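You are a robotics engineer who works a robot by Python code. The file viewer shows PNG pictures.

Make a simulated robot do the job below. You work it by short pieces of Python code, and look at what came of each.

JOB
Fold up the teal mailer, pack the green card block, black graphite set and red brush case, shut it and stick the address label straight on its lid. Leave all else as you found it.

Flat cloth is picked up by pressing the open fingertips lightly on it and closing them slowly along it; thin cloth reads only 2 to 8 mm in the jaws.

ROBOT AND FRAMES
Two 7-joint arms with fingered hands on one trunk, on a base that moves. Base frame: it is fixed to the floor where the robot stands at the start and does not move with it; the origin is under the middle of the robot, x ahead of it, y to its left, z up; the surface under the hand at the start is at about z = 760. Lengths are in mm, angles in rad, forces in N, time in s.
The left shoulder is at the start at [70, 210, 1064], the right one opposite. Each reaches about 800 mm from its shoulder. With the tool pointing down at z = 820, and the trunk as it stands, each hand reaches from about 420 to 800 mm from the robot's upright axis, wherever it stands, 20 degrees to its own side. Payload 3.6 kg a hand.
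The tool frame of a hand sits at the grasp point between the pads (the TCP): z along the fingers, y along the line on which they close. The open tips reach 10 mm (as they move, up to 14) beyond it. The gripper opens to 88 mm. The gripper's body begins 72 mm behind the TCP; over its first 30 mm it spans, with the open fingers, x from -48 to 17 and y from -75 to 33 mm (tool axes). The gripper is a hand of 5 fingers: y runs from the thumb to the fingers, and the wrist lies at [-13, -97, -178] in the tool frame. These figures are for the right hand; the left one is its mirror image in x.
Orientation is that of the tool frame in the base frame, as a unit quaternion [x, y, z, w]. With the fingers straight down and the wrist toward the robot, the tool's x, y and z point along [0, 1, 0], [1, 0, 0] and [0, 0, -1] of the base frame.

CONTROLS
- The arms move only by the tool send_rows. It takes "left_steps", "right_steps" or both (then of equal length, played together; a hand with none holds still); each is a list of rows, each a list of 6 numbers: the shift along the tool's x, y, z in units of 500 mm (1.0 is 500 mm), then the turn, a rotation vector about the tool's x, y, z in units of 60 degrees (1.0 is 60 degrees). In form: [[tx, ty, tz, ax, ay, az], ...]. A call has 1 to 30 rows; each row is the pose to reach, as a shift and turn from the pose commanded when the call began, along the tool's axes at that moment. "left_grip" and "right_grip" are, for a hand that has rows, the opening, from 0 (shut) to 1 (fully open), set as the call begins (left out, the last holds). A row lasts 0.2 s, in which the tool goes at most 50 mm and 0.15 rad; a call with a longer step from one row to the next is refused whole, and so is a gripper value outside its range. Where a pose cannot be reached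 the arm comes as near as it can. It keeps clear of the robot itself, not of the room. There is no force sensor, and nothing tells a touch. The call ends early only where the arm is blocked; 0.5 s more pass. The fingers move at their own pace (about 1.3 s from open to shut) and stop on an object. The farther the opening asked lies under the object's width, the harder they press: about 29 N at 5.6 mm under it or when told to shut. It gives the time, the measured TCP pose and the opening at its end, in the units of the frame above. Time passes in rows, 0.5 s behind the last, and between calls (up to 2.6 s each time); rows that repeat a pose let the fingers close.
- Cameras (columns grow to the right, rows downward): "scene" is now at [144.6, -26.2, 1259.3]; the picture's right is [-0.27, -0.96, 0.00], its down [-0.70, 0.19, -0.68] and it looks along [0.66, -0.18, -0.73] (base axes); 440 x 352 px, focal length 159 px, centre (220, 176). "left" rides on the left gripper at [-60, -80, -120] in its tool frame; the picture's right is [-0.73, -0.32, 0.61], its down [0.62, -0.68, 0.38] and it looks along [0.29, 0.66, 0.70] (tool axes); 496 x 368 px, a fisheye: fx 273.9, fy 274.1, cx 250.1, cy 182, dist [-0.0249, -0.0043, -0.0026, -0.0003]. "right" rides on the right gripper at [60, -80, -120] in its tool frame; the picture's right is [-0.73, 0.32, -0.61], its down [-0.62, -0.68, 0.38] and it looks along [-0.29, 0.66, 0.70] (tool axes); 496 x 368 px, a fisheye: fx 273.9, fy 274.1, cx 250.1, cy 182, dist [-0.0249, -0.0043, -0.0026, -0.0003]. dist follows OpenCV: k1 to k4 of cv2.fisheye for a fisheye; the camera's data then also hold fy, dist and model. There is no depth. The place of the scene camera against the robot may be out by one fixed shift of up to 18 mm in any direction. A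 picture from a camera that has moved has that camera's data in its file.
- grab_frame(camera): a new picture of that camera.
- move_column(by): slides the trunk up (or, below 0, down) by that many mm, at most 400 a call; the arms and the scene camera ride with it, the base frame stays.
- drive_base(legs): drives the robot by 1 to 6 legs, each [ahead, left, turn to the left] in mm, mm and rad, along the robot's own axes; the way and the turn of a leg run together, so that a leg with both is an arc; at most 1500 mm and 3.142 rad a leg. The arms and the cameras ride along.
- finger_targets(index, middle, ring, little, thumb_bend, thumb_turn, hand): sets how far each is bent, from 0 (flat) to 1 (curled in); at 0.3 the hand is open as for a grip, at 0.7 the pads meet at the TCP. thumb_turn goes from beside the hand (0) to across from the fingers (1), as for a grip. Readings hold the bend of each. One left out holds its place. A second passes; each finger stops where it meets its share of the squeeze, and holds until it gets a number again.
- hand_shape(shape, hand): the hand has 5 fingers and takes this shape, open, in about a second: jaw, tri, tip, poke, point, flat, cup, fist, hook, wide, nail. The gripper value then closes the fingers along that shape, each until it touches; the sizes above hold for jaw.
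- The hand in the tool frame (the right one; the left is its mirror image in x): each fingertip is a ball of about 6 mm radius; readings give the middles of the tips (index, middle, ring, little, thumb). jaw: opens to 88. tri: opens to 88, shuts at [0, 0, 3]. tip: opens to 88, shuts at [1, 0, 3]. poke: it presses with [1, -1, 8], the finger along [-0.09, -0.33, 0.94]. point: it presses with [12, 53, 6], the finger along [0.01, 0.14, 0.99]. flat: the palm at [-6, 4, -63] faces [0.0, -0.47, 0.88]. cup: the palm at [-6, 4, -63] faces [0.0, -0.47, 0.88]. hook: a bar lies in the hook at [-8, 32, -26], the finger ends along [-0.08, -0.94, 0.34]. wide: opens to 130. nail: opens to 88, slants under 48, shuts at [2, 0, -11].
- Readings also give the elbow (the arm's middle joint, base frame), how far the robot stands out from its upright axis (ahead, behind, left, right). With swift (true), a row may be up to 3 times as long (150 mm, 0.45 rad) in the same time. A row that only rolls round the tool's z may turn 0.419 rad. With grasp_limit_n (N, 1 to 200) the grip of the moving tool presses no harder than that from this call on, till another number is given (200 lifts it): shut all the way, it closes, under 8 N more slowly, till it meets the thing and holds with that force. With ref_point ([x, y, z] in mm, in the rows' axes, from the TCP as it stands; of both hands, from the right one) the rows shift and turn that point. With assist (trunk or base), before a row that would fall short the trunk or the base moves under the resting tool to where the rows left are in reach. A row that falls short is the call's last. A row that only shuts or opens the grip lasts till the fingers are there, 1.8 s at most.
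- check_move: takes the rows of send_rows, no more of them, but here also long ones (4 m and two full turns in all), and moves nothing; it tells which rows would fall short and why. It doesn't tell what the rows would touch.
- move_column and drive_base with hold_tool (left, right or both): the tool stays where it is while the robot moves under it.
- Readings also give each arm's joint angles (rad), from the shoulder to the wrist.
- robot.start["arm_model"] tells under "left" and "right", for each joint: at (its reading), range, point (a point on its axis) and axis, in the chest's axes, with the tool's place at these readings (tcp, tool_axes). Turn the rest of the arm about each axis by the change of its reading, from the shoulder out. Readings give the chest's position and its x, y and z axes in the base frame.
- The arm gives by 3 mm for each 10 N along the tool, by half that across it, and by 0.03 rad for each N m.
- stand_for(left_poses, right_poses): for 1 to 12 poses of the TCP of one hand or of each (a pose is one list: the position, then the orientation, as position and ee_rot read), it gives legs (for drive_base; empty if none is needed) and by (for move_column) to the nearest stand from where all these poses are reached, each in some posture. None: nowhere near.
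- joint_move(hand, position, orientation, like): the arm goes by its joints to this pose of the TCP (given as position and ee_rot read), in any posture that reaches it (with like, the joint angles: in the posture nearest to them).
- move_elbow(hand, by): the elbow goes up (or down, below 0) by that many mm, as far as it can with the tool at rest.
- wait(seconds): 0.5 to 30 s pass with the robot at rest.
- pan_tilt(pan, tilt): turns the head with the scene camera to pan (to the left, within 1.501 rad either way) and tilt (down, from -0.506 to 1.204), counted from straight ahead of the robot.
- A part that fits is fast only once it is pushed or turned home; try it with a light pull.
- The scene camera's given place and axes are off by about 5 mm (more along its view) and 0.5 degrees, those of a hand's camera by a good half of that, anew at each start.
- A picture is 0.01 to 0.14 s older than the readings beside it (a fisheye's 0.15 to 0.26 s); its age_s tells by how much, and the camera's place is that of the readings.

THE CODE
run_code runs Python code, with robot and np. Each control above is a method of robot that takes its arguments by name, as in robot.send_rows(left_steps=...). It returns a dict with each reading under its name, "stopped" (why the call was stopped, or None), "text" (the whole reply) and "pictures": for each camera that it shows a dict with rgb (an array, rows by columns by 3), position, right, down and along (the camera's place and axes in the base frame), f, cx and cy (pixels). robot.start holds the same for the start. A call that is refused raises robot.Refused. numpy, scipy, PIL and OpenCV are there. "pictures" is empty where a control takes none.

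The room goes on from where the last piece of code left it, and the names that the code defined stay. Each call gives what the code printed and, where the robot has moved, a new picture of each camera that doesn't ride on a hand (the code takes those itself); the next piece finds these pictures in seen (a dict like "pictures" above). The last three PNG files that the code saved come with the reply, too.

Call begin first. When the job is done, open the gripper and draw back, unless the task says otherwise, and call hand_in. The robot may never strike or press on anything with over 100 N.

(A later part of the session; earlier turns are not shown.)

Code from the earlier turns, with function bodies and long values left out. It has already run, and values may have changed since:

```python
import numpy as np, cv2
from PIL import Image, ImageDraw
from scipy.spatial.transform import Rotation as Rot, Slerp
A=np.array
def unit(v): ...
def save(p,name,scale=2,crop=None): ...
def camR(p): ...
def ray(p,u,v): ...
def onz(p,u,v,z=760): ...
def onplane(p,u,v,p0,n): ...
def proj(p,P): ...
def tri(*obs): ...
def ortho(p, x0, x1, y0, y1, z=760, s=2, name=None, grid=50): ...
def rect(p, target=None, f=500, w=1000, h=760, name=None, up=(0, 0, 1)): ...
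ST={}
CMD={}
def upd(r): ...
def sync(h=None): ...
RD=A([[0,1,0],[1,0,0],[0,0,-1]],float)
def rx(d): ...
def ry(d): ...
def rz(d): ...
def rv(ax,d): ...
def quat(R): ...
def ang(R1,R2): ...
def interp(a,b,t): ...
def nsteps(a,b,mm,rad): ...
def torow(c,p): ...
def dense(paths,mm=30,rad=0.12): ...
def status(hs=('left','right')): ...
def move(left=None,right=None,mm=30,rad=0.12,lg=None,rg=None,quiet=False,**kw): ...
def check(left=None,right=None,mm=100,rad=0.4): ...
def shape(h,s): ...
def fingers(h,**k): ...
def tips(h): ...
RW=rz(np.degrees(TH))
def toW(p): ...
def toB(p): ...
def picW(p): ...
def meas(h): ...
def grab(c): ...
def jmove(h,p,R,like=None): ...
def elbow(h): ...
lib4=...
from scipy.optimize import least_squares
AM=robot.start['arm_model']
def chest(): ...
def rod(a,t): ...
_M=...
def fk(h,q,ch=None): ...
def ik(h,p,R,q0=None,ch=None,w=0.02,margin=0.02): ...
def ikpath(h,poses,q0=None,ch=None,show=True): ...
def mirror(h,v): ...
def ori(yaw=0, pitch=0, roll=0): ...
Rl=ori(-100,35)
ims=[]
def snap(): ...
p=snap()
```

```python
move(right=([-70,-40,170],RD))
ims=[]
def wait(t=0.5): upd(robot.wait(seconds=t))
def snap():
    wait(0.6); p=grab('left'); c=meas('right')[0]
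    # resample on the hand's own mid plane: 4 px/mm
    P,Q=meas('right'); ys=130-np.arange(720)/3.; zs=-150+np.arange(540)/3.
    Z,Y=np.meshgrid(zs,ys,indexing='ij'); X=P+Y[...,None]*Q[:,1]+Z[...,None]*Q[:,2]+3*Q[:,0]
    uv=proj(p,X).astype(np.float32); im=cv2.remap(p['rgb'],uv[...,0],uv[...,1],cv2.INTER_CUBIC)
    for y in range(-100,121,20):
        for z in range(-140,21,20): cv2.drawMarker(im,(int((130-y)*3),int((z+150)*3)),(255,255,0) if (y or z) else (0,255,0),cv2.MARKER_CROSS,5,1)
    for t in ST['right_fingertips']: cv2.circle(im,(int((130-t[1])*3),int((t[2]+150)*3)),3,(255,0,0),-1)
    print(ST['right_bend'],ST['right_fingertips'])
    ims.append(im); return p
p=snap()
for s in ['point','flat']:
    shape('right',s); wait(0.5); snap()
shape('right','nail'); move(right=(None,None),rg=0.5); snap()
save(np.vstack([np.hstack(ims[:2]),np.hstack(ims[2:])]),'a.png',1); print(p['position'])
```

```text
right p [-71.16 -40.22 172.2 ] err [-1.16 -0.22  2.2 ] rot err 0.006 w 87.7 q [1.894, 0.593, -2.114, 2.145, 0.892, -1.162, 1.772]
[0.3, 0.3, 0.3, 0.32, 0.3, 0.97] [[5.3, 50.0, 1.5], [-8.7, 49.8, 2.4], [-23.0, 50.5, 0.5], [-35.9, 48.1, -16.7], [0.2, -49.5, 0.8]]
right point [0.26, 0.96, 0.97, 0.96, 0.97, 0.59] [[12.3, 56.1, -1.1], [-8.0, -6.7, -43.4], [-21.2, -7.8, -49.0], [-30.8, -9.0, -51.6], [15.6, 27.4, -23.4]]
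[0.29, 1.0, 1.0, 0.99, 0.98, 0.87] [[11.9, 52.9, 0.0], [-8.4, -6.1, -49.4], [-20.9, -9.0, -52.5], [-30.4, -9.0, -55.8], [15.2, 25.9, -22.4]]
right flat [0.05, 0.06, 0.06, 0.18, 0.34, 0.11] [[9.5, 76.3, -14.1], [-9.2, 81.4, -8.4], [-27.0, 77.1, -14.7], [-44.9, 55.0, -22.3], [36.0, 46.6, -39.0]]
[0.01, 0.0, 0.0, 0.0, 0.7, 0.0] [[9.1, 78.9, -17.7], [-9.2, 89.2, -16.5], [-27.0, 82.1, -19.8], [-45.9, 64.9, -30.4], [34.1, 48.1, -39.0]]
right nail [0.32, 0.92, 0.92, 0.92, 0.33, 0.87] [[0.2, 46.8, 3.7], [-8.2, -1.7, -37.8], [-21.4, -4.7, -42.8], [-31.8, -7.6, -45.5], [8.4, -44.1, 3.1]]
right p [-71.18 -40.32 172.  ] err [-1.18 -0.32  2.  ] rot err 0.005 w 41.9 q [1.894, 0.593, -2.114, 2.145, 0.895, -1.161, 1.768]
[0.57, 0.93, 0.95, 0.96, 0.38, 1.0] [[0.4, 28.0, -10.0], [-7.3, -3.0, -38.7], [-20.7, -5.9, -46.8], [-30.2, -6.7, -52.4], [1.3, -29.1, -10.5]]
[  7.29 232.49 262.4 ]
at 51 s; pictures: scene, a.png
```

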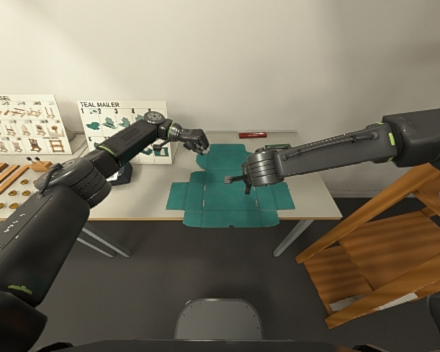

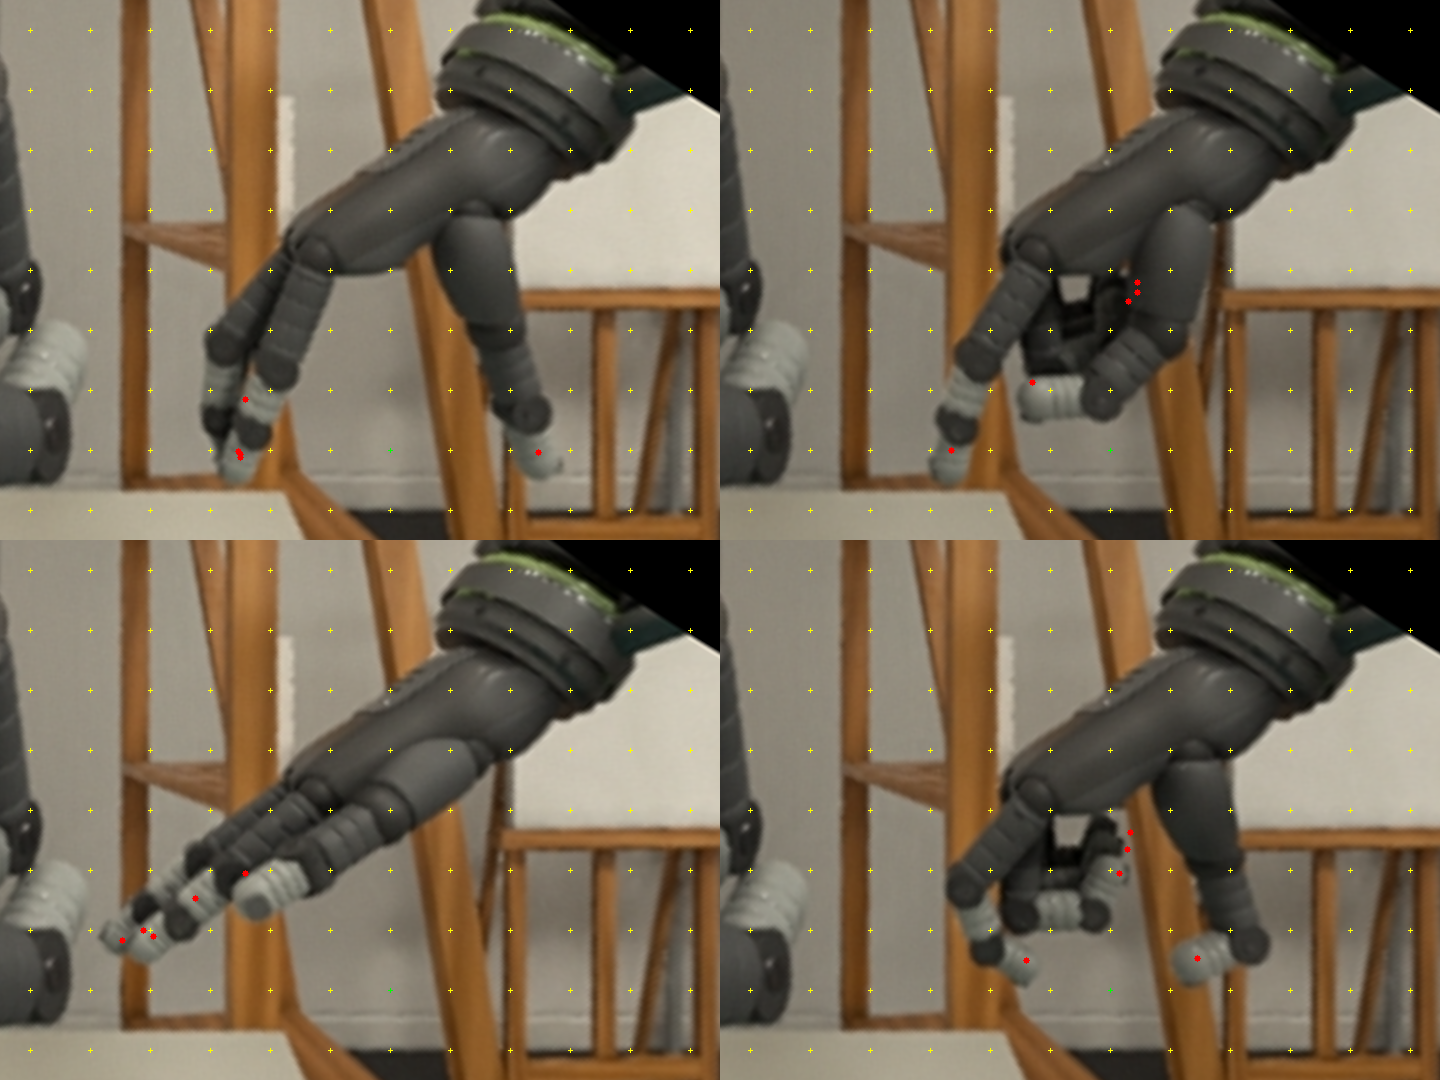

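```python
lib5=r'''
def wait(t=0.5): upd(robot.wait(seconds=t))
def oriU(yaw=0,incl=0,roll=0):
    # palm up: fingers below, thumb above; tool z horizontal at yaw, inclined down by incl
    return rz(yaw)@ry(incl)@rx(roll)@A([[0,0,1],[-1,0,0],[0,-1,0]],float)
def at(P,R,tp): return (A(P,float)-R@A(tp,float),R)
BOX=dict(x=1.,y=-1.3,yaw=0.,z=1.,F=0,B=0,lid=0,tuck=0,dL=0,dR=0,eFL=0,eFR=0,eBL=0,eBR=0,sL=0,sR=0,tL=0,tR=0,iL=0,iR=0)
def panels(b=None,**kw):
    b=dict(BOX if b is None else b); b.update(kw); out={}
    # frame: origin o, s (outward), t (along hinge), n (inner face normal)
    Rb=rz(b['yaw'])@ry(b.get('pitch',0))@rx(b.get('roll',0)); o=A([b['x'],b['y'],b['z']]); ex,ey,ez=Rb.T
    def child(o,s,t,n,a):
        a=np.radians(a); return (o,s*np.cos(a)+n*np.sin(a),t,n*np.cos(a)-s*np.sin(a))
    def poly(F,pts): return A([F[0]+F[1]*u+F[2]*v for u,v in pts])
    FR={}
    out['base']=poly((o,ex,ey),[(-78,-119),(-78,119),(78,119),(78,-119)])
    for k,sg in(('F',-1),('B',1)):
        F=child(o+sg*78*ex,sg*ex,ey,ez,b[k]); FR[k]=F
        out[k]=poly(F,[(0,117.5),(73,117.5),(73,-117.5),(0,-117.5)])
        for m,sy in(('L',1),('R',-1)):
            E=child(F[0]+sy*117.5*ey,sy*ey,F[1],F[3],b['e'+k+m]); FR['e'+k+m]=E
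            out['e'+k+m]=poly(E,[(0,3),(72,3),(72,55),(48,68),(0,72)])
    F=FR['B']; L=child(F[0]+73*F[1],F[1],ey,F[3],b['lid']); FR['lid']=L
    out['lid']=poly(L,[(0,110),(152,110),(152,-110),(0,-110)])
    T=child(L[0]+152*L[1],L[1],ey,L[3],b['tuck']); FR['tuck']=T
    out['tuck']=poly(T,[(0,104.5),(52,104.5),(63,100),(68,88),(68,-88),(63,-100),(52,-104.5),(0,-104.5)])
    for m,sy in(('L',1),('R',-1)):
        D=child(L[0]+sy*110*ey,sy*ey,L[1],L[3],b['d'+m]); FR['d'+m]=D
        out['d'+m]=poly(D,[(0,2),(14,6),(28,17),(45,37),(63,66),(63,123),(0,144)])
        S=child(o+sy*119*ey,sy*ey,ex,ez,b['s'+m]); FR['s'+m]=S
        out['s'+m]=poly(S,[(0,-78.5),(74,-78.5),(74,78.5),(0,78.5)])
        T=child(S[0]+74*S[1],S[1],ex,S[3],b['t'+m]); FR['t'+m]=T
        out['t'+m]=poly(T,[(0,-75),(6.5,-75),(6.5,75),(0,75)])
        I=child(T[0]+6.5*T[1],T[1],ex,T[3],b['i'+m]); FR['i'+m]=I
        out['i'+m]=poly(I,[(0,-75),(71,-72),(71,72),(0,75)])
    return out,FR
def overlay(q,b=None,only=None,col=(255,60,0),**kw):
    im=np.ascontiguousarray(q['rgb'].copy()); P,_=panels(b,**kw)
    for k,pl in P.items():
        if only and k not in only: continue
        for i in range(len(pl)):
            a,c=pl[i],pl[(i+1)%len(pl)]; n=max(2,int(np.linalg.norm(c-a)/4))
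            for u,v in proj(q,a+(c-a)*np.linspace(0,1,n)[:,None]):
                if 0<=u<im.shape[1] and 0<=v<im.shape[0]: cv2.circle(im,(int(round(u)),int(round(v))),1,col,-1)
    return im
V={}
def look(cams=('scene','left','right'),target=(0,0,40),ov=True,fs=None,w=900,h=700):
    for c in cams:
        p=grab(c); d=np.linalg.norm(A(target)-p['position'])
        f=(fs or {}).get(c, 1.5*d if c=='scene' else 480)
        q=rect(p,target=target,f=f,w=w,h=h); V[c]=q; V[c+'_raw']=p
        Image.fromarray(overlay(q) if ov else q['rgb']).save(c+'.png')
def fitang(key,panel,idx,*obs):
    best=None
    for a in np.arange(-90,200,0.5):
        X=panels(**{key:a})[0][panel][idx]; e=sum(np.sum((proj(q,X)-A([u,v]))**2) for q,u,v in obs)
        if best is None or e<best[0]: best=(e,a)
    return best[1],round(float(np.sqrt(best[0]/len(obs))),1)
'''
open('/workdir/runs/start0/lib5.py','w').write(lib5); exec(lib5)
move(right=([-60,-200,200],RD),rg=1)
move(left=([-10,170,200],RD))
shape('left','jaw'); shape('right','jaw')
for yaw in(-30,-50,-70,-90):
    ikpath('left',[([15,50,10],ori(yaw))])
print()
for yaw in(0,30,50):
  for inc in (0,15):
    R=oriU(yaw,inc)
    ikpath('right',[at(P,R,[-9,50,3]) for P in([-128,-30,-12],[-85,-30,55],[-50,-30,52])],q0=[1.2,0.8,-1.2,2,1,-0.8,-1.7]); print()
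```

```text
right p [ -59.06 -200.14  201.5 ] err [ 0.94 -0.14  1.5 ] rot err 0.005 w 80.8 q [2.016, 1.127, -2.169, 2.166, 0.984, -1.004, 1.236]
left p [ -9.84 170.01 200.  ] err [0.16 0.01 0.  ] rot err 0.005 w 0.0 q [1.913, 0.665, -2.066, 1.951, 1.028, -1.065, 1.497]
left jaw [0.33, 0.38, 0.36, 0.41, 0.33, 0.97] [[-5.5, 45.2, 3.6], [8.8, 40.4, 4.1], [23.6, 43.4, 1.5], [37.2, 40.2, -12.7], [-1.0, -47.6, 1.3]]
right jaw [0.31, 0.34, 0.36, 0.44, 0.34, 0.97] [[4.9, 47.9, 4.0], [-9.1, 45.9, 3.9], [-24.2, 44.0, 1.2], [-36.5, 37.7, -12.1], [0.4, -50.1, 0.9]]
[15 50 10] e 0.0 a 0.00 q [ 1.3   0.34 -1.87  1.39  0.79 -0.68  0.98] elb [-201.  335.  313.] wr [-63. 109. 188.]
[15 50 10] e 0.0 a 0.00 q [ 1.31  0.36 -1.87  1.29  1.25 -0.49  0.27] elb [-201.  339.  316.] wr [-38. 132. 188.]
[15 50 10] e 0.0 a 0.00 q [ 1.31  0.32 -1.87  1.12  1.91 -0.55 -0.64] elb [-198.  326.  315.] wr [ -6. 145. 188.]
[15 50 10] e 0.0 a 0.00 q [ 1.2   0.23 -1.63  0.87  2.02 -0.89 -1.21] elb [-201.  298.  290.] wr [ 28. 147. 188.]

[-131.  -39.   38.] e 0.0 a 0.00 q [ 0.05  0.46 -0.98  2.1  -0.52 -1.28 -2.01] elb [-457. -278.  118.] wr [-309.  -26.  135.]
[-88. -39. 105.] e 0.0 a 0.00 q [-0.07  0.14 -0.6   2.18 -0.45 -1.27 -2.55] elb [-485. -188.   95.] wr [-266.  -26.  202.]
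[-53. -39. 102.] e 0.0 a 0.00 q [ 0.02  0.11 -0.56  2.08 -0.39 -1.25 -2.57] elb [-457. -181.   96.] wr [-231.  -26.  199.]

[-118.  -39.   37.] e 0.0 a 0.00 q [ 1.43  0.39 -2.28  2.12  0.36 -1.35 -0.96] elb [-201. -259.  342.] wr [-265.  -26.  177.]
[-75. -39. 104.] e 0.0 a 0.00 q [ 1.67  0.41 -2.26  2.14  0.58 -1.24 -1.03] elb [-196. -265.  412.] wr [-222.  -26.  244.]
[-40. -39. 101.] e 0.0 a 0.00 q [ 1.62  0.44 -2.18  2.02  0.6  -1.18 -1.17] elb [-199. -273.  398.] wr [-187.  -26.  241.]

[-126.  -39.   38.] e 0.0 a 0.00 q [ 0.6   0.9  -1.52  2.15 -0.25 -0.84 -1.86] elb [-365. -384.  226.] wr [-286. -117.  135.]
[-83. -39. 105.] e 0.0 a 0.00 q [ 0.83  0.92 -1.51  2.22  0.04 -0.89 -1.96] elb [-332. -390.  263.] wr [-243. -117.  202.]
[-48. -39. 102.] e 0.0 a 0.00 q [ 0.91  0.88 -1.54  2.1   0.12 -0.81 -1.97] elb [-314. -381.  270.] wr [-208. -117.  199.]

[-115.  -33.   37.] e 0.0 a 0.00 q [ 0.91  0.83 -1.68  2.15  0.24 -1.   -1.98] elb [-308. -369.  259.] wr [-248.  -95.  177.]
[-72. -33. 104.] e 0.0 a 0.00 q [ 1.18  0.83 -1.71  2.17  0.51 -1.01 -2.03] elb [-278. -370.  312.] wr [-205.  -95.  244.]
[-37. -33. 101.] e 0.0 a 0.00 q [ 1.24  0.79 -1.74  2.04  0.58 -0.92 -2.08] elb [-265. -360.  321.] wr [-170.  -95.  241.]

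[-123.  -38.   38.] e 0.0 a 0.00 q [ 0.79  1.   -1.64  2.06 -0.01 -0.4  -2.14] elb [-353. -405.  266.] wr [-247. -166.  135.]
[-80. -38. 105.] e 0.0 a 0.00 q [ 1.17  1.01 -1.82  2.11  0.29 -0.41 -2.2 ] elb [-318. -407.  322.] wr [-204. -166.  202.]
[-45. -38. 102.] e 0.0 a 0.00 q [ 1.27  0.94 -1.9   1.98  0.35 -0.33 -2.19] elb [-296. -394.  332.] wr [-169. -166.  199.]

[-115.  -28.   37.] e 0.0 a 0.00 q [ 1.12  0.89 -1.86  2.09  0.47 -0.64 -2.34] elb [-299. -385.  301.] wr [-219. -132.  177.]
[-72. -28. 104.] e 0.0 a 0.00 q [ 1.41  0.88 -1.94  2.09  0.78 -0.63 -2.44] elb [-276. -383.  358.] wr [-176. -132.  244.]
[-37. -28. 101.] e 0.0 a 0.00 q [ 1.5   0.81 -2.02  1.95  0.9  -0.53 -2.5 ] elb [-258. -366.  372.] wr [-141. -132.  241.]
at 60 s; pictures: scene
```

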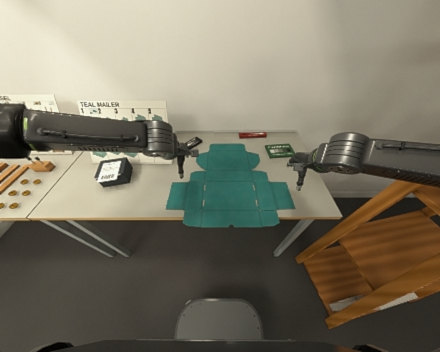

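```python
RLh=ori(-50)
move(left=[([25,60,120],RLh),([25,45,25],RLh)],lg=1)
for z in [17,14,12,10.5,9]:
    move(left=([25,45,z],RLh),mm=4); print(tips('left')[:,2],ST['left_bend'])
look()
```

```text
left p [24.23 43.07 26.5 ] err [-0.77 -1.93  1.5 ] rot err 0.003 w 80.1 q [1.48, 0.278, -2.126, 1.288, 1.403, -0.356, 0.346]
left p [24.2  42.16 18.  ] err [-0.8  -2.84  1.  ] rot err 0.003 w 80.1 q [1.459, 0.269, -2.124, 1.262, 1.407, -0.347, 0.328]
[16.43 15.44 17.26 34.66 16.37] [0.31, 0.3, 0.3, 0.3, 0.35, 0.97]
left p [25.45 41.69 12.7 ] err [ 0.45 -3.31 -1.3 ] rot err 0.003 w 80.1 q [1.47, 0.258, -2.149, 1.255, 1.429, -0.33, 0.326]
[11.13 10.14 11.96 29.36 11.07] [0.31, 0.3, 0.3, 0.3, 0.35, 0.97]
left p [26.44 42.27 12.7 ] err [ 1.44 -2.73  0.7 ] rot err 0.003 w 79.8 q [1.464, 0.257, -2.149, 1.248, 1.435, -0.328, 0.316]
[11.13 10.14 11.96 29.36 11.07] [0.31, 0.31, 0.3, 0.3, 0.35, 0.97]
left p [26.48 41.86 12.3 ] err [ 1.48 -3.14  1.8 ] rot err 0.006 w 80.3 q [1.463, 0.257, -2.149, 1.246, 1.428, -0.325, 0.321]
[10.85  9.88 11.71 29.13 10.53] [0.31, 0.3, 0.3, 0.3, 0.35, 0.97]
left p [27.23 43.67 11.3 ] err [ 2.23 -1.33  2.3 ] rot err 0.010 w 80.2 q [1.461, 0.257, -2.149, 1.246, 1.422, -0.319, 0.325]
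[10.08  8.81 10.94 28.35  9.31] [0.31, 0.3, 0.3, 0.3, 0.35, 0.97]
at 73 s; pictures: scene, scene.png, left.png, right.png
```

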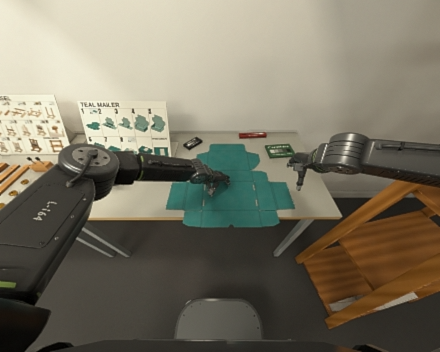

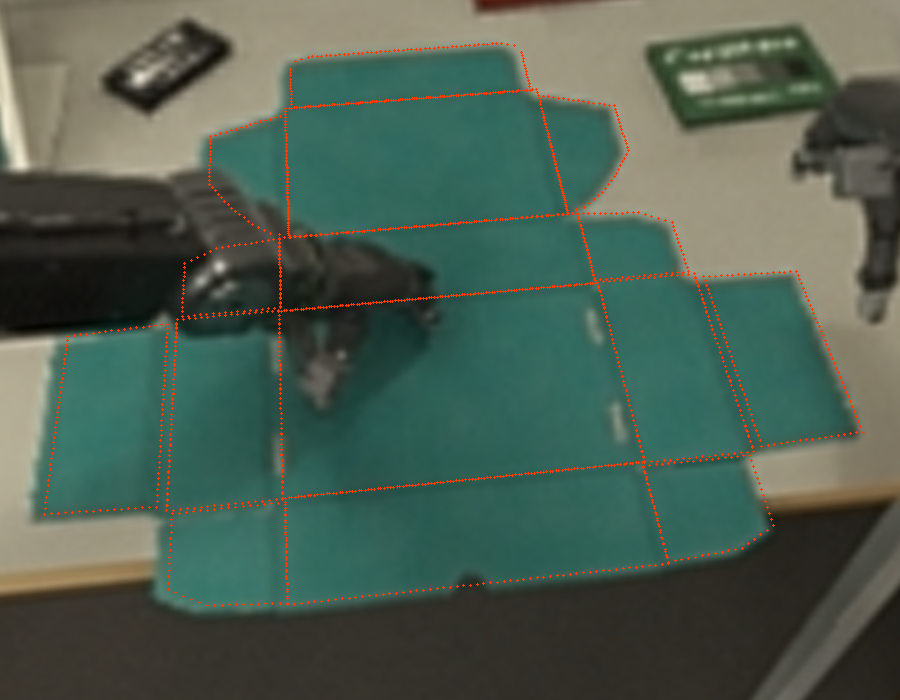

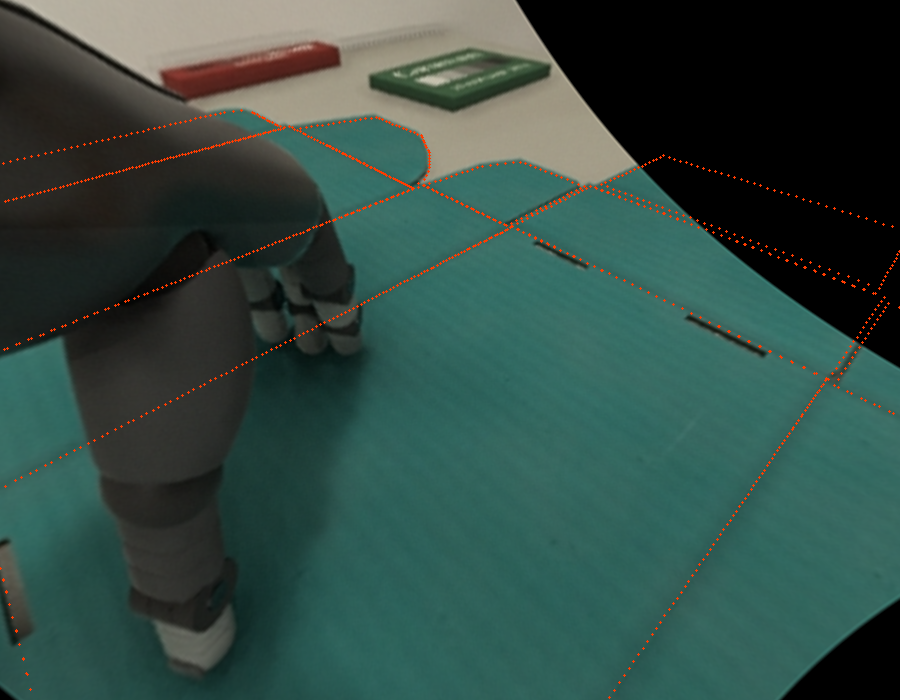

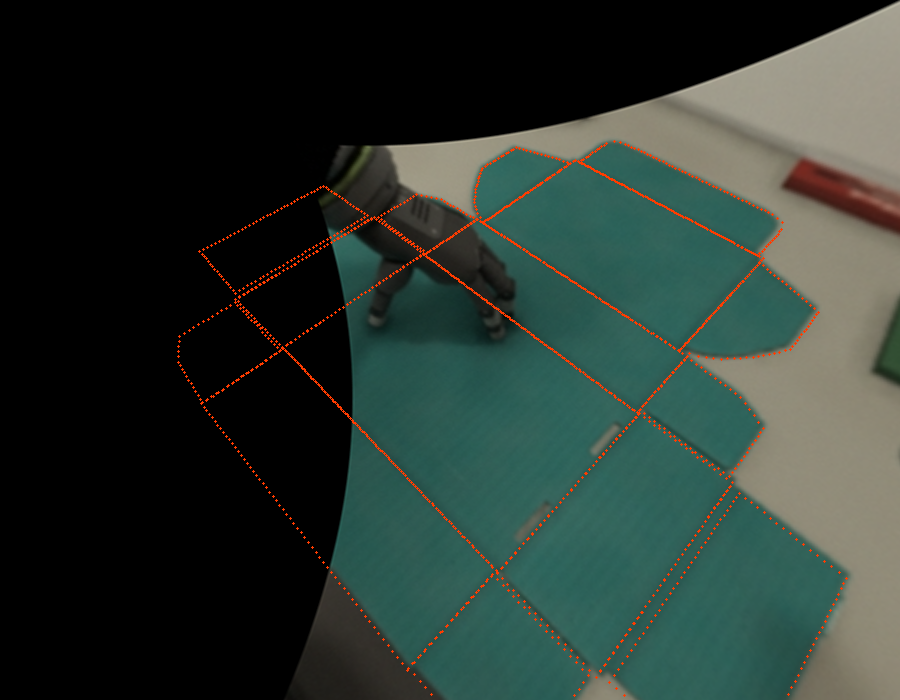

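```python
move(left=([25,45,7],RLh),mm=4); print(tips('left')[:,2],ST['left_bend'])
RU=oriU(35,10); TIP=[-9,50,3]
jmove('right',[-140,-130,170],RU,like=[1.1,0.9,-1.8,2.1,0.3,-0.8,-2.1])
move(right=[at([-185,-55,60],RU,TIP),at([-185,-55,-18],RU,TIP),at([-135,-40,-18],RU,TIP)],rg=1)
print(tips('right'))
look(target=(-60,0,30))
```

```text
left p [27.58 44.03 10.9 ] err [ 2.58 -0.97  3.9 ] rot err 0.016 w 80.2 q [1.456, 0.258, -2.147, 1.241, 1.421, -0.314, 0.319]
[ 9.93  8.69 10.86 28.27  8.64] [0.31, 0.3, 0.3, 0.3, 0.35, 0.97]
right p [-138.75 -129.14  168.8 ] err [ 1.25  0.86 -1.2 ] rot err 0.007 w 82.3 q [1.257, 1.401, -1.71, 2.52, 0.63, -0.761, -2.313]
right p [-141.71 -121.88  160.6 ] err [-16.57 -77.8  128.84] rot err 0.003 w 82.3 q [1.098, 1.36, -1.607, 2.512, 0.539, -0.787, -2.271]
[[-142.51 -128.39  112.73]
 [-152.07 -118.    111.03]
 [-161.49 -107.76  111.77]
 [-181.7  -106.71  116.52]
 [-133.61 -116.71  209.78]]
at 84 s; pictures: scene, scene.png, left.png, right.png
```

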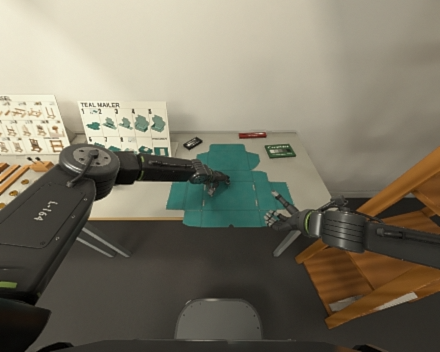

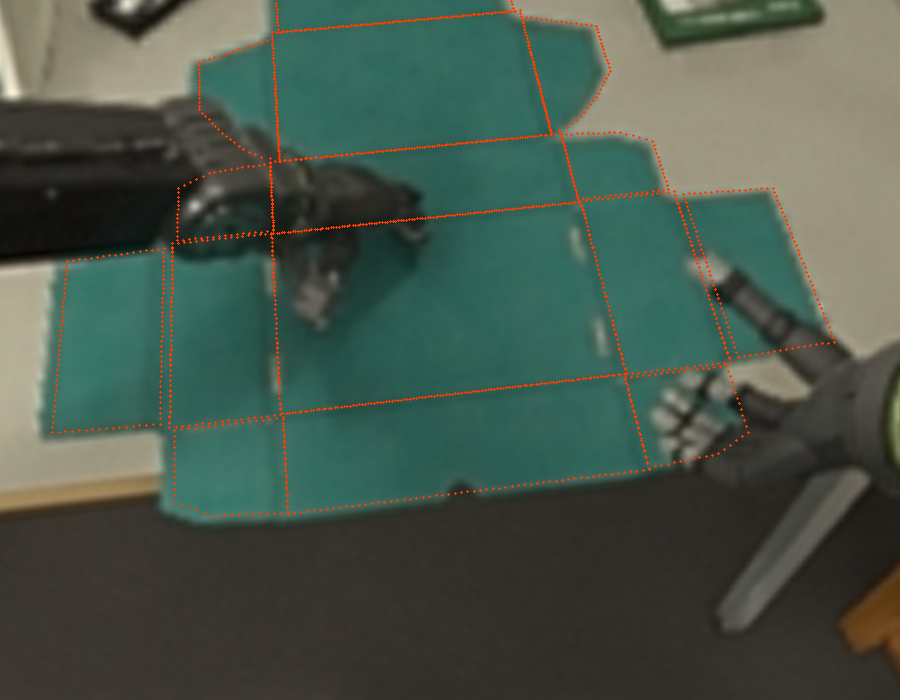

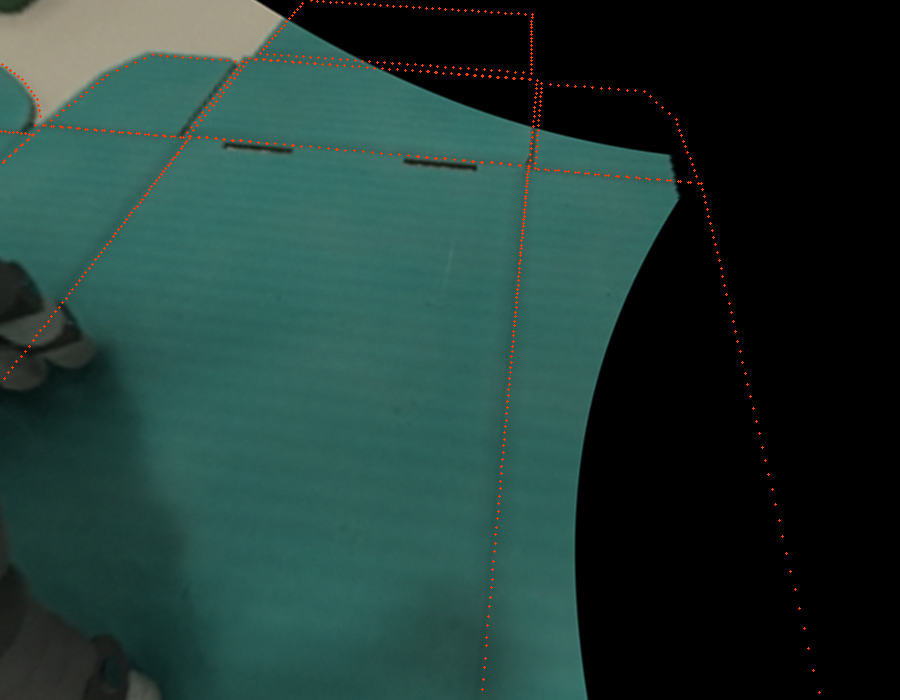

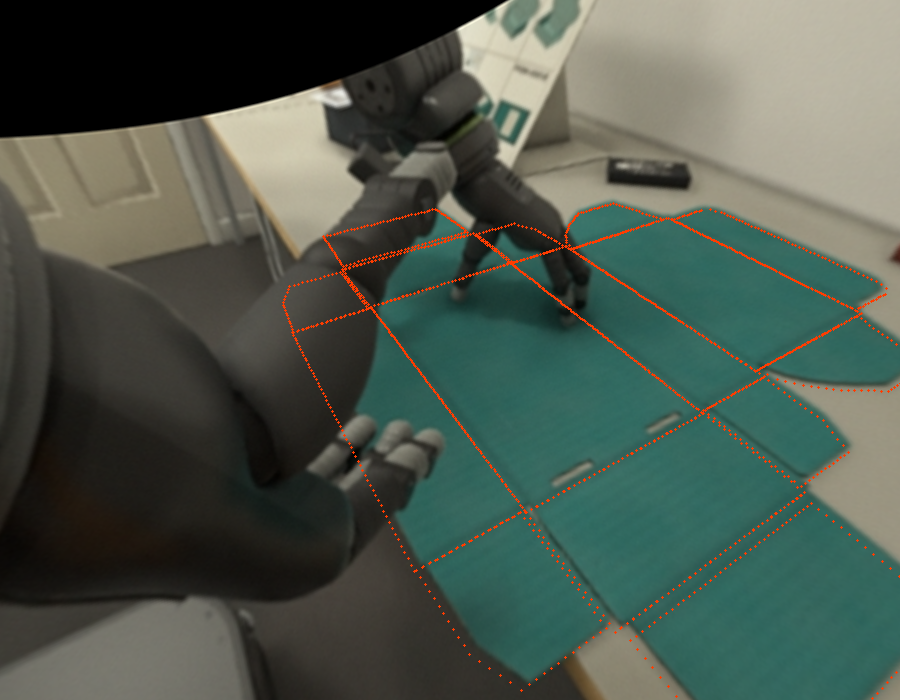

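```python
print(ST['text'][:400])
sync('right'); CMD['right']=(CMD['right'][0],RU)
P=[at([-160,-90,70],RU,TIP),at([-180,-50,20],RU,TIP),at([-180,-50,-18],RU,TIP),at([-135,-40,-18],RU,TIP)]
ikpath('right',P); check(right=P)
```

```text
time_s: 81.7
left_position: [536.1, -335.1, 772.0]
left_ee_rot: [0.915, 0.404, 0.007, 0.008]
left_grip_width: 80.3
left_shape: jaw
left_bend: [0.31, 0.3, 0.3, 0.3, 0.35, 0.97]
left_fingertips: [[-4.7, 50.0, 1.7], [8.8, 49.8, 3.0], [23.2, 50.4, 0.9], [35.6, 47.9, -16.5], [0.6, -50.5, 1.5]]
left_joint angles: [1.459, 0.253, -2.155, 1.237, 1.428, -0.304, 0.323]
left_elbow: [290.2, -96.8, 1110.4]
righ
[-150.  -94.  120.] e 0.0 a 0.00 q [ 0.96  1.22 -1.64  2.45  0.3  -0.84 -2.13] elb [-381. -440.  327.] wr [-287. -175.  246.]
[-170.  -54.   70.] e 0.0 a 0.00 q [ 0.78  1.04 -1.65  2.38  0.06 -0.93 -2.02] elb [-362. -411.  274.] wr [-307. -135.  196.]
[-170.  -54.   32.] e 0.0 a 0.00 q [ 0.69  0.99 -1.64  2.26 -0.04 -0.87 -1.99] elb [-368. -403.  256.] wr [-307. -135.  158.]
[-125.  -44.   32.] e 0.0 a 0.00 q [ 0.8   0.92 -1.64  2.15  0.1  -0.82 -2.04] elb [-340. -388.  257.] wr [-262. -125.  158.]
every row is in reach
right fingertips at the last pose, as now bent (base frame): [[396.0, -448.0, 745.0], [386.0, -438.0, 743.0], [375.0, -430.0, 743.0], [355.0, -431.0, 748.0], [405.0, -435.0, 841.0]]
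at 87 s; pictures: scene
```

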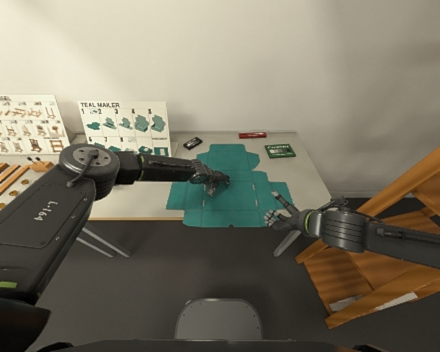

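```python
print(ST['text'][-500:])
lib6=r'''
def move(left=None,right=None,mm=30,rad=0.12,lg=None,rg=None,quiet=False,tol=14,**kw):
    paths={h:(p if isinstance(p,list) else [p]) for h,p in (('left',left),('right',right)) if p is not None}
    D=dense(paths,mm,rad); n=len(next(iter(D.values()))); ok=True
    for i in range(0,n,30):
        args=dict(kw)
        for h in D: args[h+'_steps']=[torow(CMD[h],p) for p in D[h][i:i+30]]
        if i==0:
            if lg is not None: args['left_grip']=lg
            if rg is not None: args['right_grip']=rg
        r=upd(robot.send_rows(**args))
        for h in D: CMD[h]=D[h][min(i+30,n)-1]
        extra=[l for l in r['text'].split('\n') if not any(l.startswith(k) for k in('time_s','left_','right_','trunk travel','robot x','stands out','chest ','head pan'))]
        if extra: print('NOTE',extra)
        bad=[h for h in D if np.linalg.norm(meas(h)[0]-CMD[h][0])>tol or ang(meas(h)[1],CMD[h][1])>0.15]
        if r['stopped'] or bad or any('short' in l for l in extra):
            print('STOPPED:',r['stopped'],bad); status(D.keys())
            for h in D: sync(h)
            raise RuntimeError('move fell short')
    if not quiet: status(D.keys())
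    return ok
'''
open('/workdir/runs/start0/lib6.py','w').write(lib6); exec(lib6)
move(right=P)
def arcF(phi,r=52,y=-40,off=7.5):
    a=np.radians(phi); return A([-77-r*np.cos(a)-off*np.sin(a),y,1+r*np.sin(a)-off*np.cos(a)])
move(right=[at(arcF(p),RU,TIP) for p in range(-5,46,5)],mm=10)
print(tips('right'))
look(('right',),target=(-90,-60,30)); Image.open('right.png').save('a.png'); Va=V['right']
move(right=[at(arcF(p),RU,TIP) for p in (30,15,0,-12)],mm=12)
look(('scene','right'),target=(-90,-60,30))
```

```text
]
right hand out of reach, approached as far as the arm can: row 1 (row 1: joint 4 at its end (1 is at the shoulder); short by 13.0 mm and 0.0 rad)
right joints allow a turn about the tool's z of: [0.873, 0.0]
trunk travel left (down, up): [-700.0, 240.0]
robot x, y, heading: [-44.4, -405.0, 0.133]
stands out: [651.0, 267.0, 341.0, 567.0]
chest position: [-41.5, -407.0, 1164.1]
chest axes: [[0.9915, 0.1299, -0.0011], [-0.1299, 0.9915, 0.0007], [0.0012, -0.0005, 1.0]]
head pan, tilt: [0.0, 0.852]
NOTE ["right joints allow a turn about the tool's z of: [5.585, -1.745]"]
right p [-126.43  -43.11   32.2 ] err [-1.29  0.97  0.44] rot err 0.005 w 82.6 q [0.822, 0.922, -1.665, 2.164, 0.091, -0.829, -2.018]
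NOTE ["right joints allow a turn about the tool's z of: [0.873, -1.396]"]
right p [-110.13  -44.89   81.9 ] err [-0.91 -0.81 -0.33] rot err 0.007 w 80.0 q [0.951, 0.96, -1.642, 2.253, 0.267, -0.883, -2.082]
[[-113.65  -52.64   30.88]
 [-120.59  -40.79   32.38]
 [-130.02  -30.56   33.18]
 [-150.22  -29.55   37.99]
 [-101.91  -39.94  131.08]]
NOTE ["right joints allow a turn about the tool's z of: [5.585, -1.745]"]
right p [-115.23  -43.81   33.1 ] err [1.22 0.28 0.49] rot err 0.006 w 80.7 q [0.84, 0.915, -1.662, 2.138, 0.119, -0.81, -2.033]
at 100 s; pictures: scene, a.png, scene.png, right.png
```

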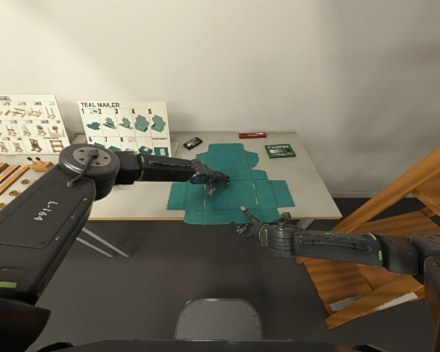

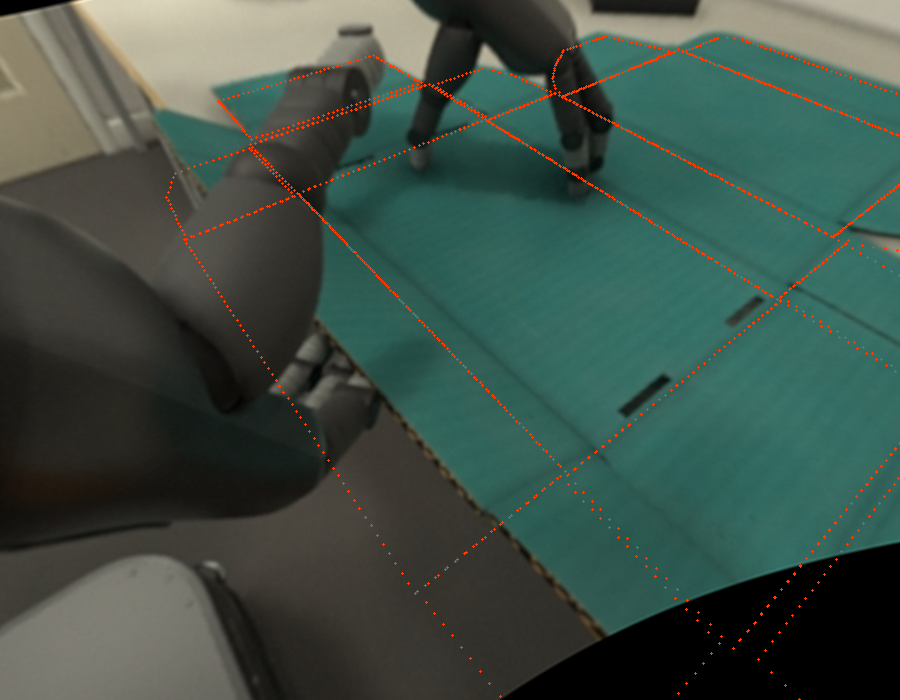

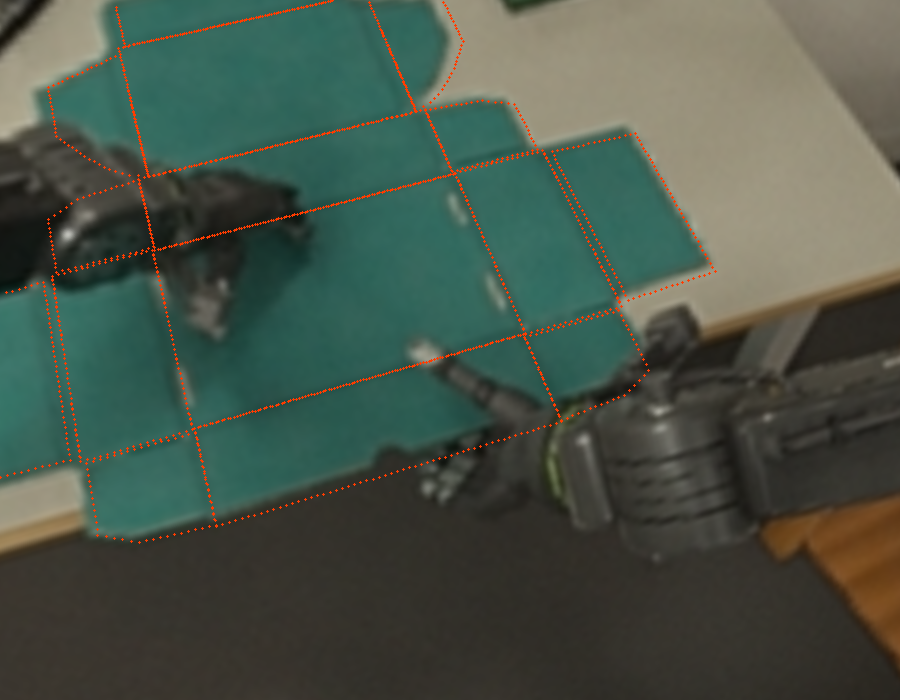

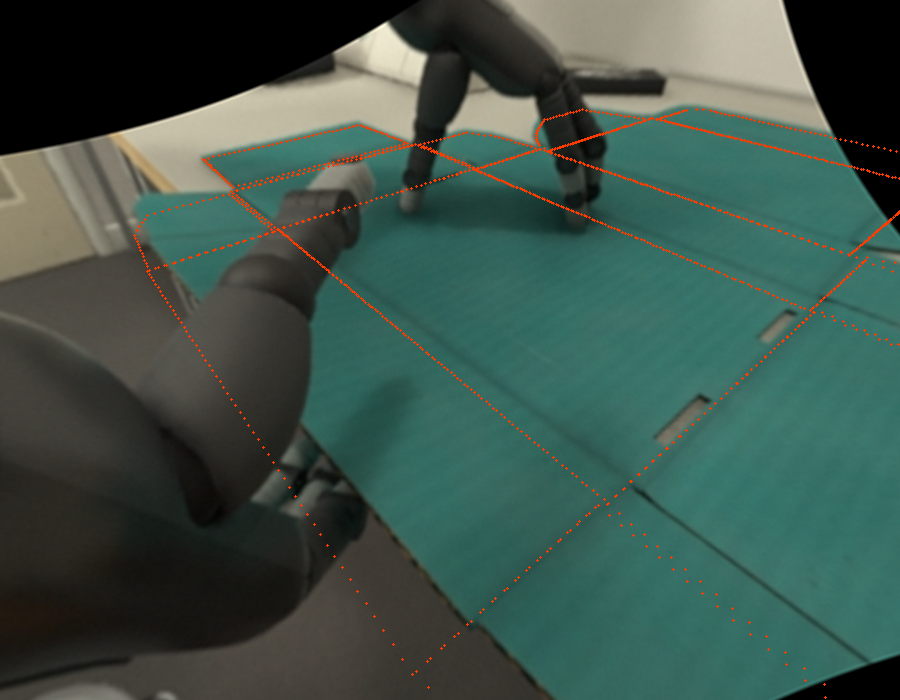

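```python
lib6=lib6.replace("'head pan')","'head pan','right joints','left joints')"); exec(lib6); open('/workdir/runs/start0/lib6.py','w').write(lib6)
def orthov(p,name,x0=-180,x1=400,y0=-300,y1=320,z=2,s=1.6,**kw):
    im=ortho(p,x0,x1,y0,y1,z=z,s=s,grid=50); P,_=panels(**kw)
    for k,pl in P.items():
        for i in range(len(pl)):
            a,c=pl[i],pl[(i+1)%len(pl)]; n=max(2,int(np.linalg.norm(c-a)/4))
            for X in a+(c-a)*np.linspace(0,1,n)[:,None]:
                o=p['position']; 
                if X[2]>o[2]-10: continue
                X=o+(X-o)*(z-o[2])/(X[2]-o[2]); cv2.circle(im,(int((y1-X[1])*s),int((x1-X[0])*s)),1,(255,200,0),-1)
    Image.fromarray(im).save(name)
orthov(grab('left'),'a.png',F=17); orthov(grab('right'),'b.png',F=17); orthov(grab('scene'),'c.png',F=17); status()
```

```text
left p [26.52 41.35 10.7 ] err [ 1.52 -3.65  3.7 ] rot err 0.018 w 84.3 q [1.461, 0.253, -2.155, 1.239, 1.428, -0.305, 0.321]
right p [-115.23  -43.81   33.1 ] err [1.22 0.28 0.49] rot err 0.006 w 80.7 q [0.84, 0.915, -1.662, 2.138, 0.119, -0.81, -2.033]
at 104 s; pictures: a.png, b.png, c.png
```

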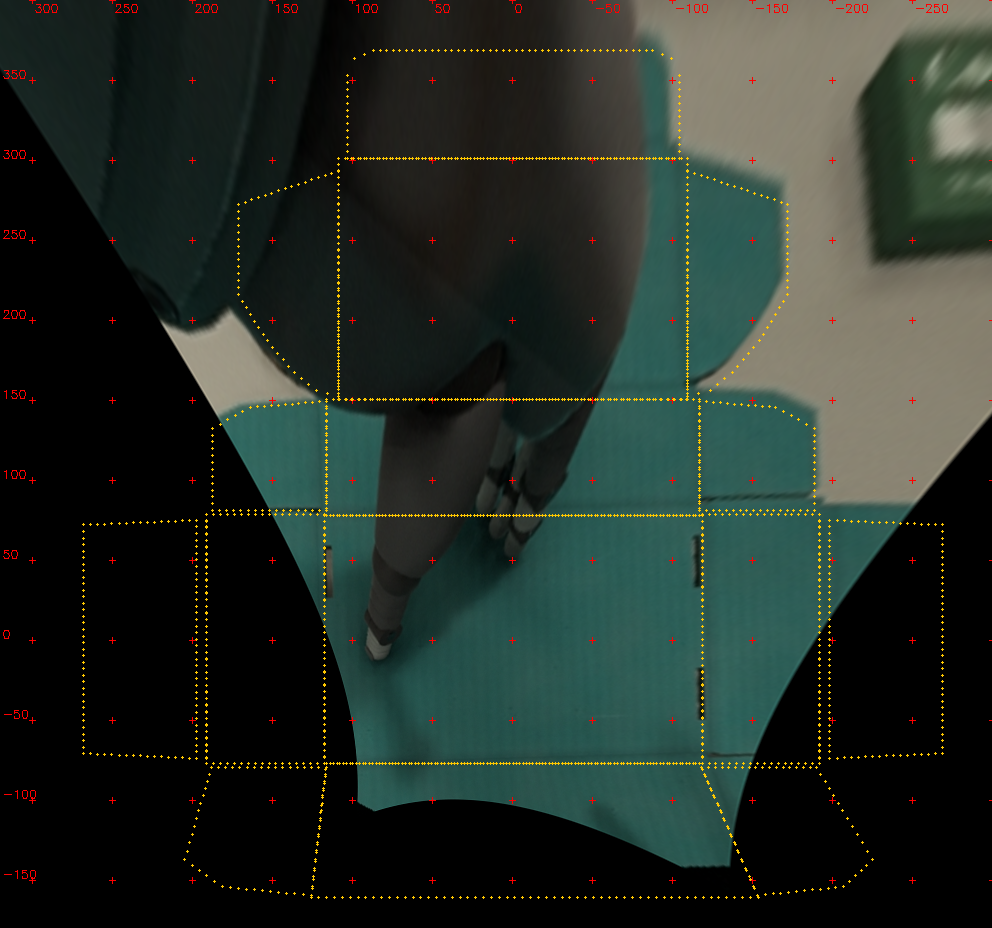

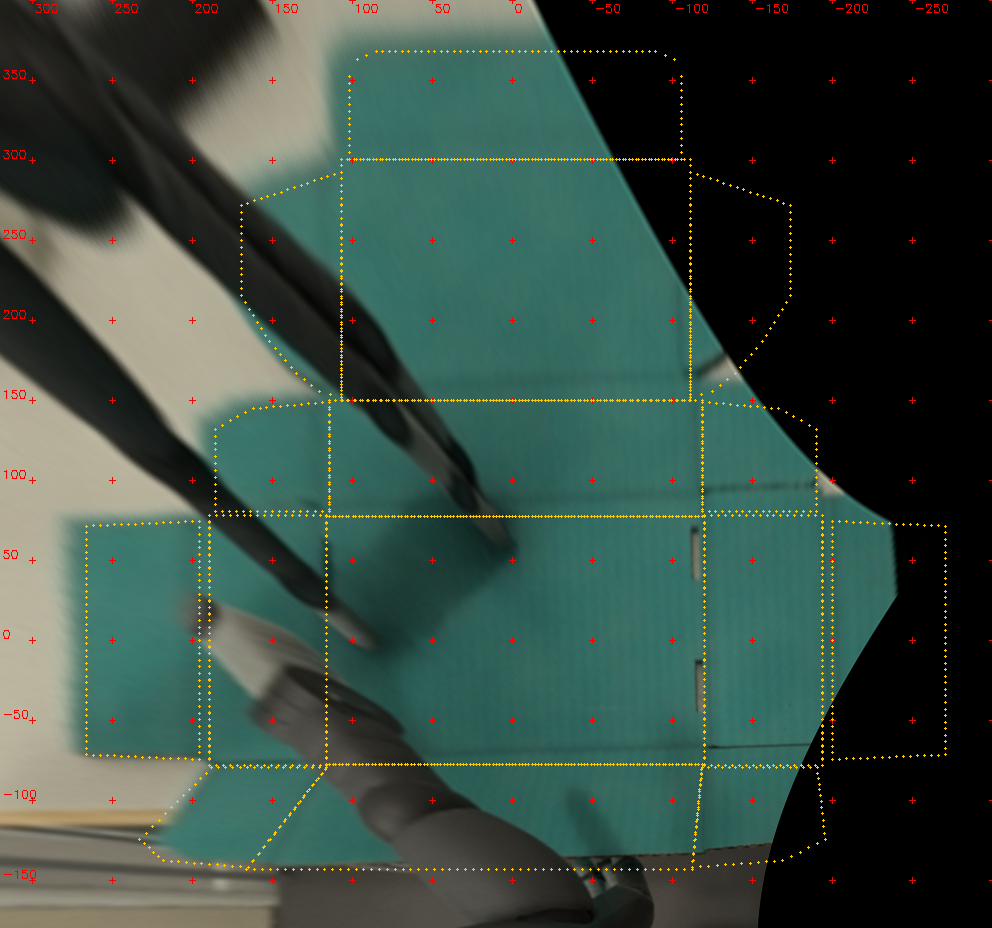

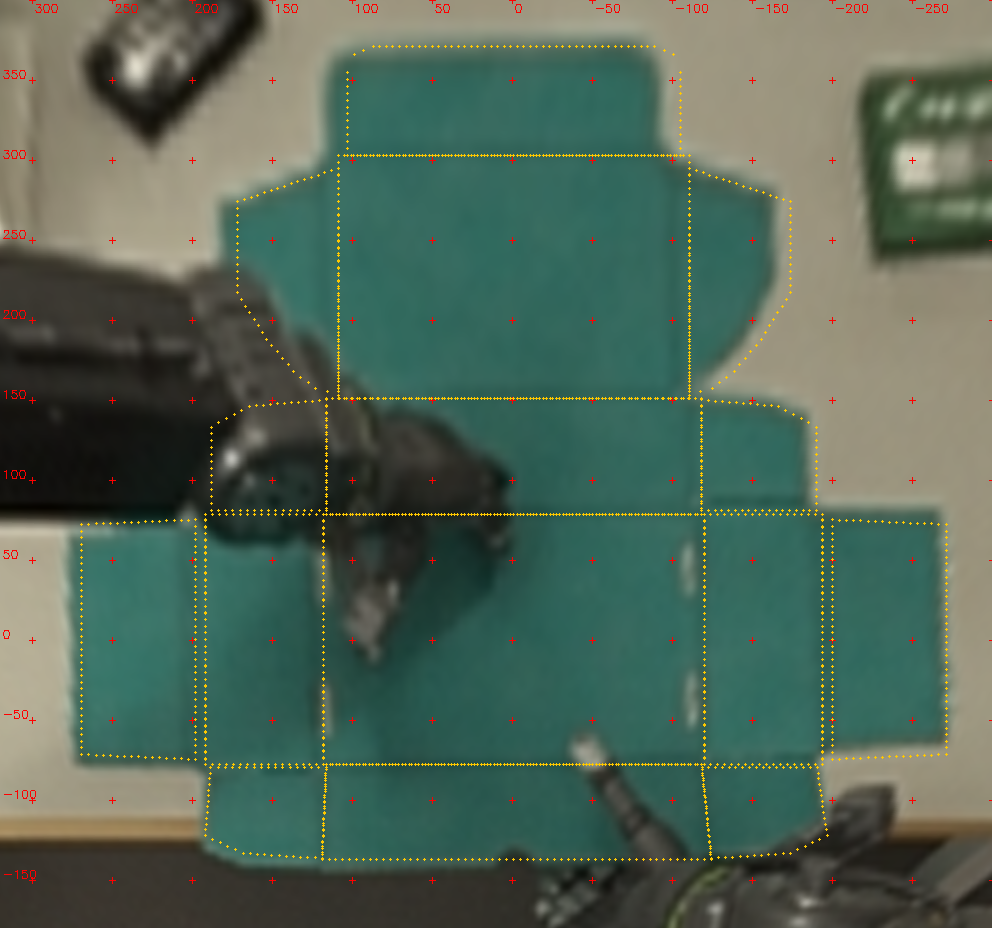

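```python
BOX.update(x=5.,y=-1.,yaw=1.5,F=16)
RLh=ori(-75)
move(left=[([25,45,30],None),([2,25,30],RLh)])
move(left=([2,25,5],RLh),mm=8); print(tips('left'),ST['left_bend'])
def Bpt(p): return A([BOX['x'],BOX['y'],BOX['z']])+rz(BOX['yaw'])@A(p,float)
def arcF(phi,r=55,y=-25,off=7.5):
    a=np.radians(phi); return Bpt([-78-r*np.cos(a)-off*np.sin(a),y,r*np.sin(a)-off*np.cos(a)])
TIPI=[5,50,2]
move(right=[at(arcF(p),RU,TIPI) for p in range(0,91,6)],mm=10)
print(tips('right')); status()
BOX['F']=90
look(target=(-70,-60,30))
```

```text
left p [ 2.44 21.26 30.1 ] err [ 0.44 -3.74  0.1 ] rot err 0.008 w 85.8 q [1.326, 0.293, -1.833, 1.176, 1.878, -0.599, -0.644]
left p [ 1.94 23.55 11.5 ] err [-0.06 -1.45  6.5 ] rot err 0.020 w 85.0 q [1.286, 0.276, -1.845, 1.124, 1.922, -0.559, -0.721]
[[ 10.35 -25.98  10.74]
 [ 23.93 -22.55  10.71]
 [ 37.4  -19.13  11.67]
 [ 48.57 -13.21  29.07]
 [-11.07  73.68  10.41]] [0.31, 0.3, 0.3, 0.3, 0.29, 0.97]
right p [-79.52 -19.73 105.6 ] err [-2.33  0.55  0.01] rot err 0.007 w 80.8 q [1.037, 0.862, -1.602, 2.19, 0.412, -0.93, -2.133]
[[ -79.64  -25.13   63.28]
 [ -90.11  -15.69   56.1 ]
 [ -99.52   -5.45   56.91]
 [-119.71   -4.41   61.76]
 [ -71.17  -14.7   154.75]]
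left p [ 2.65 23.56 11.9 ] err [ 0.65 -1.44  6.9 ] rot err 0.024 w 76.5 q [1.285, 0.276, -1.841, 1.122, 1.925, -0.557, -0.724]
right p [-79.52 -19.73 105.6 ] err [-2.33  0.55  0.01] rot err 0.007 w 80.8 q [1.037, 0.862, -1.602, 2.19, 0.412, -0.93, -2.133]
at 117 s; pictures: scene, scene.png, left.png, right.png
```

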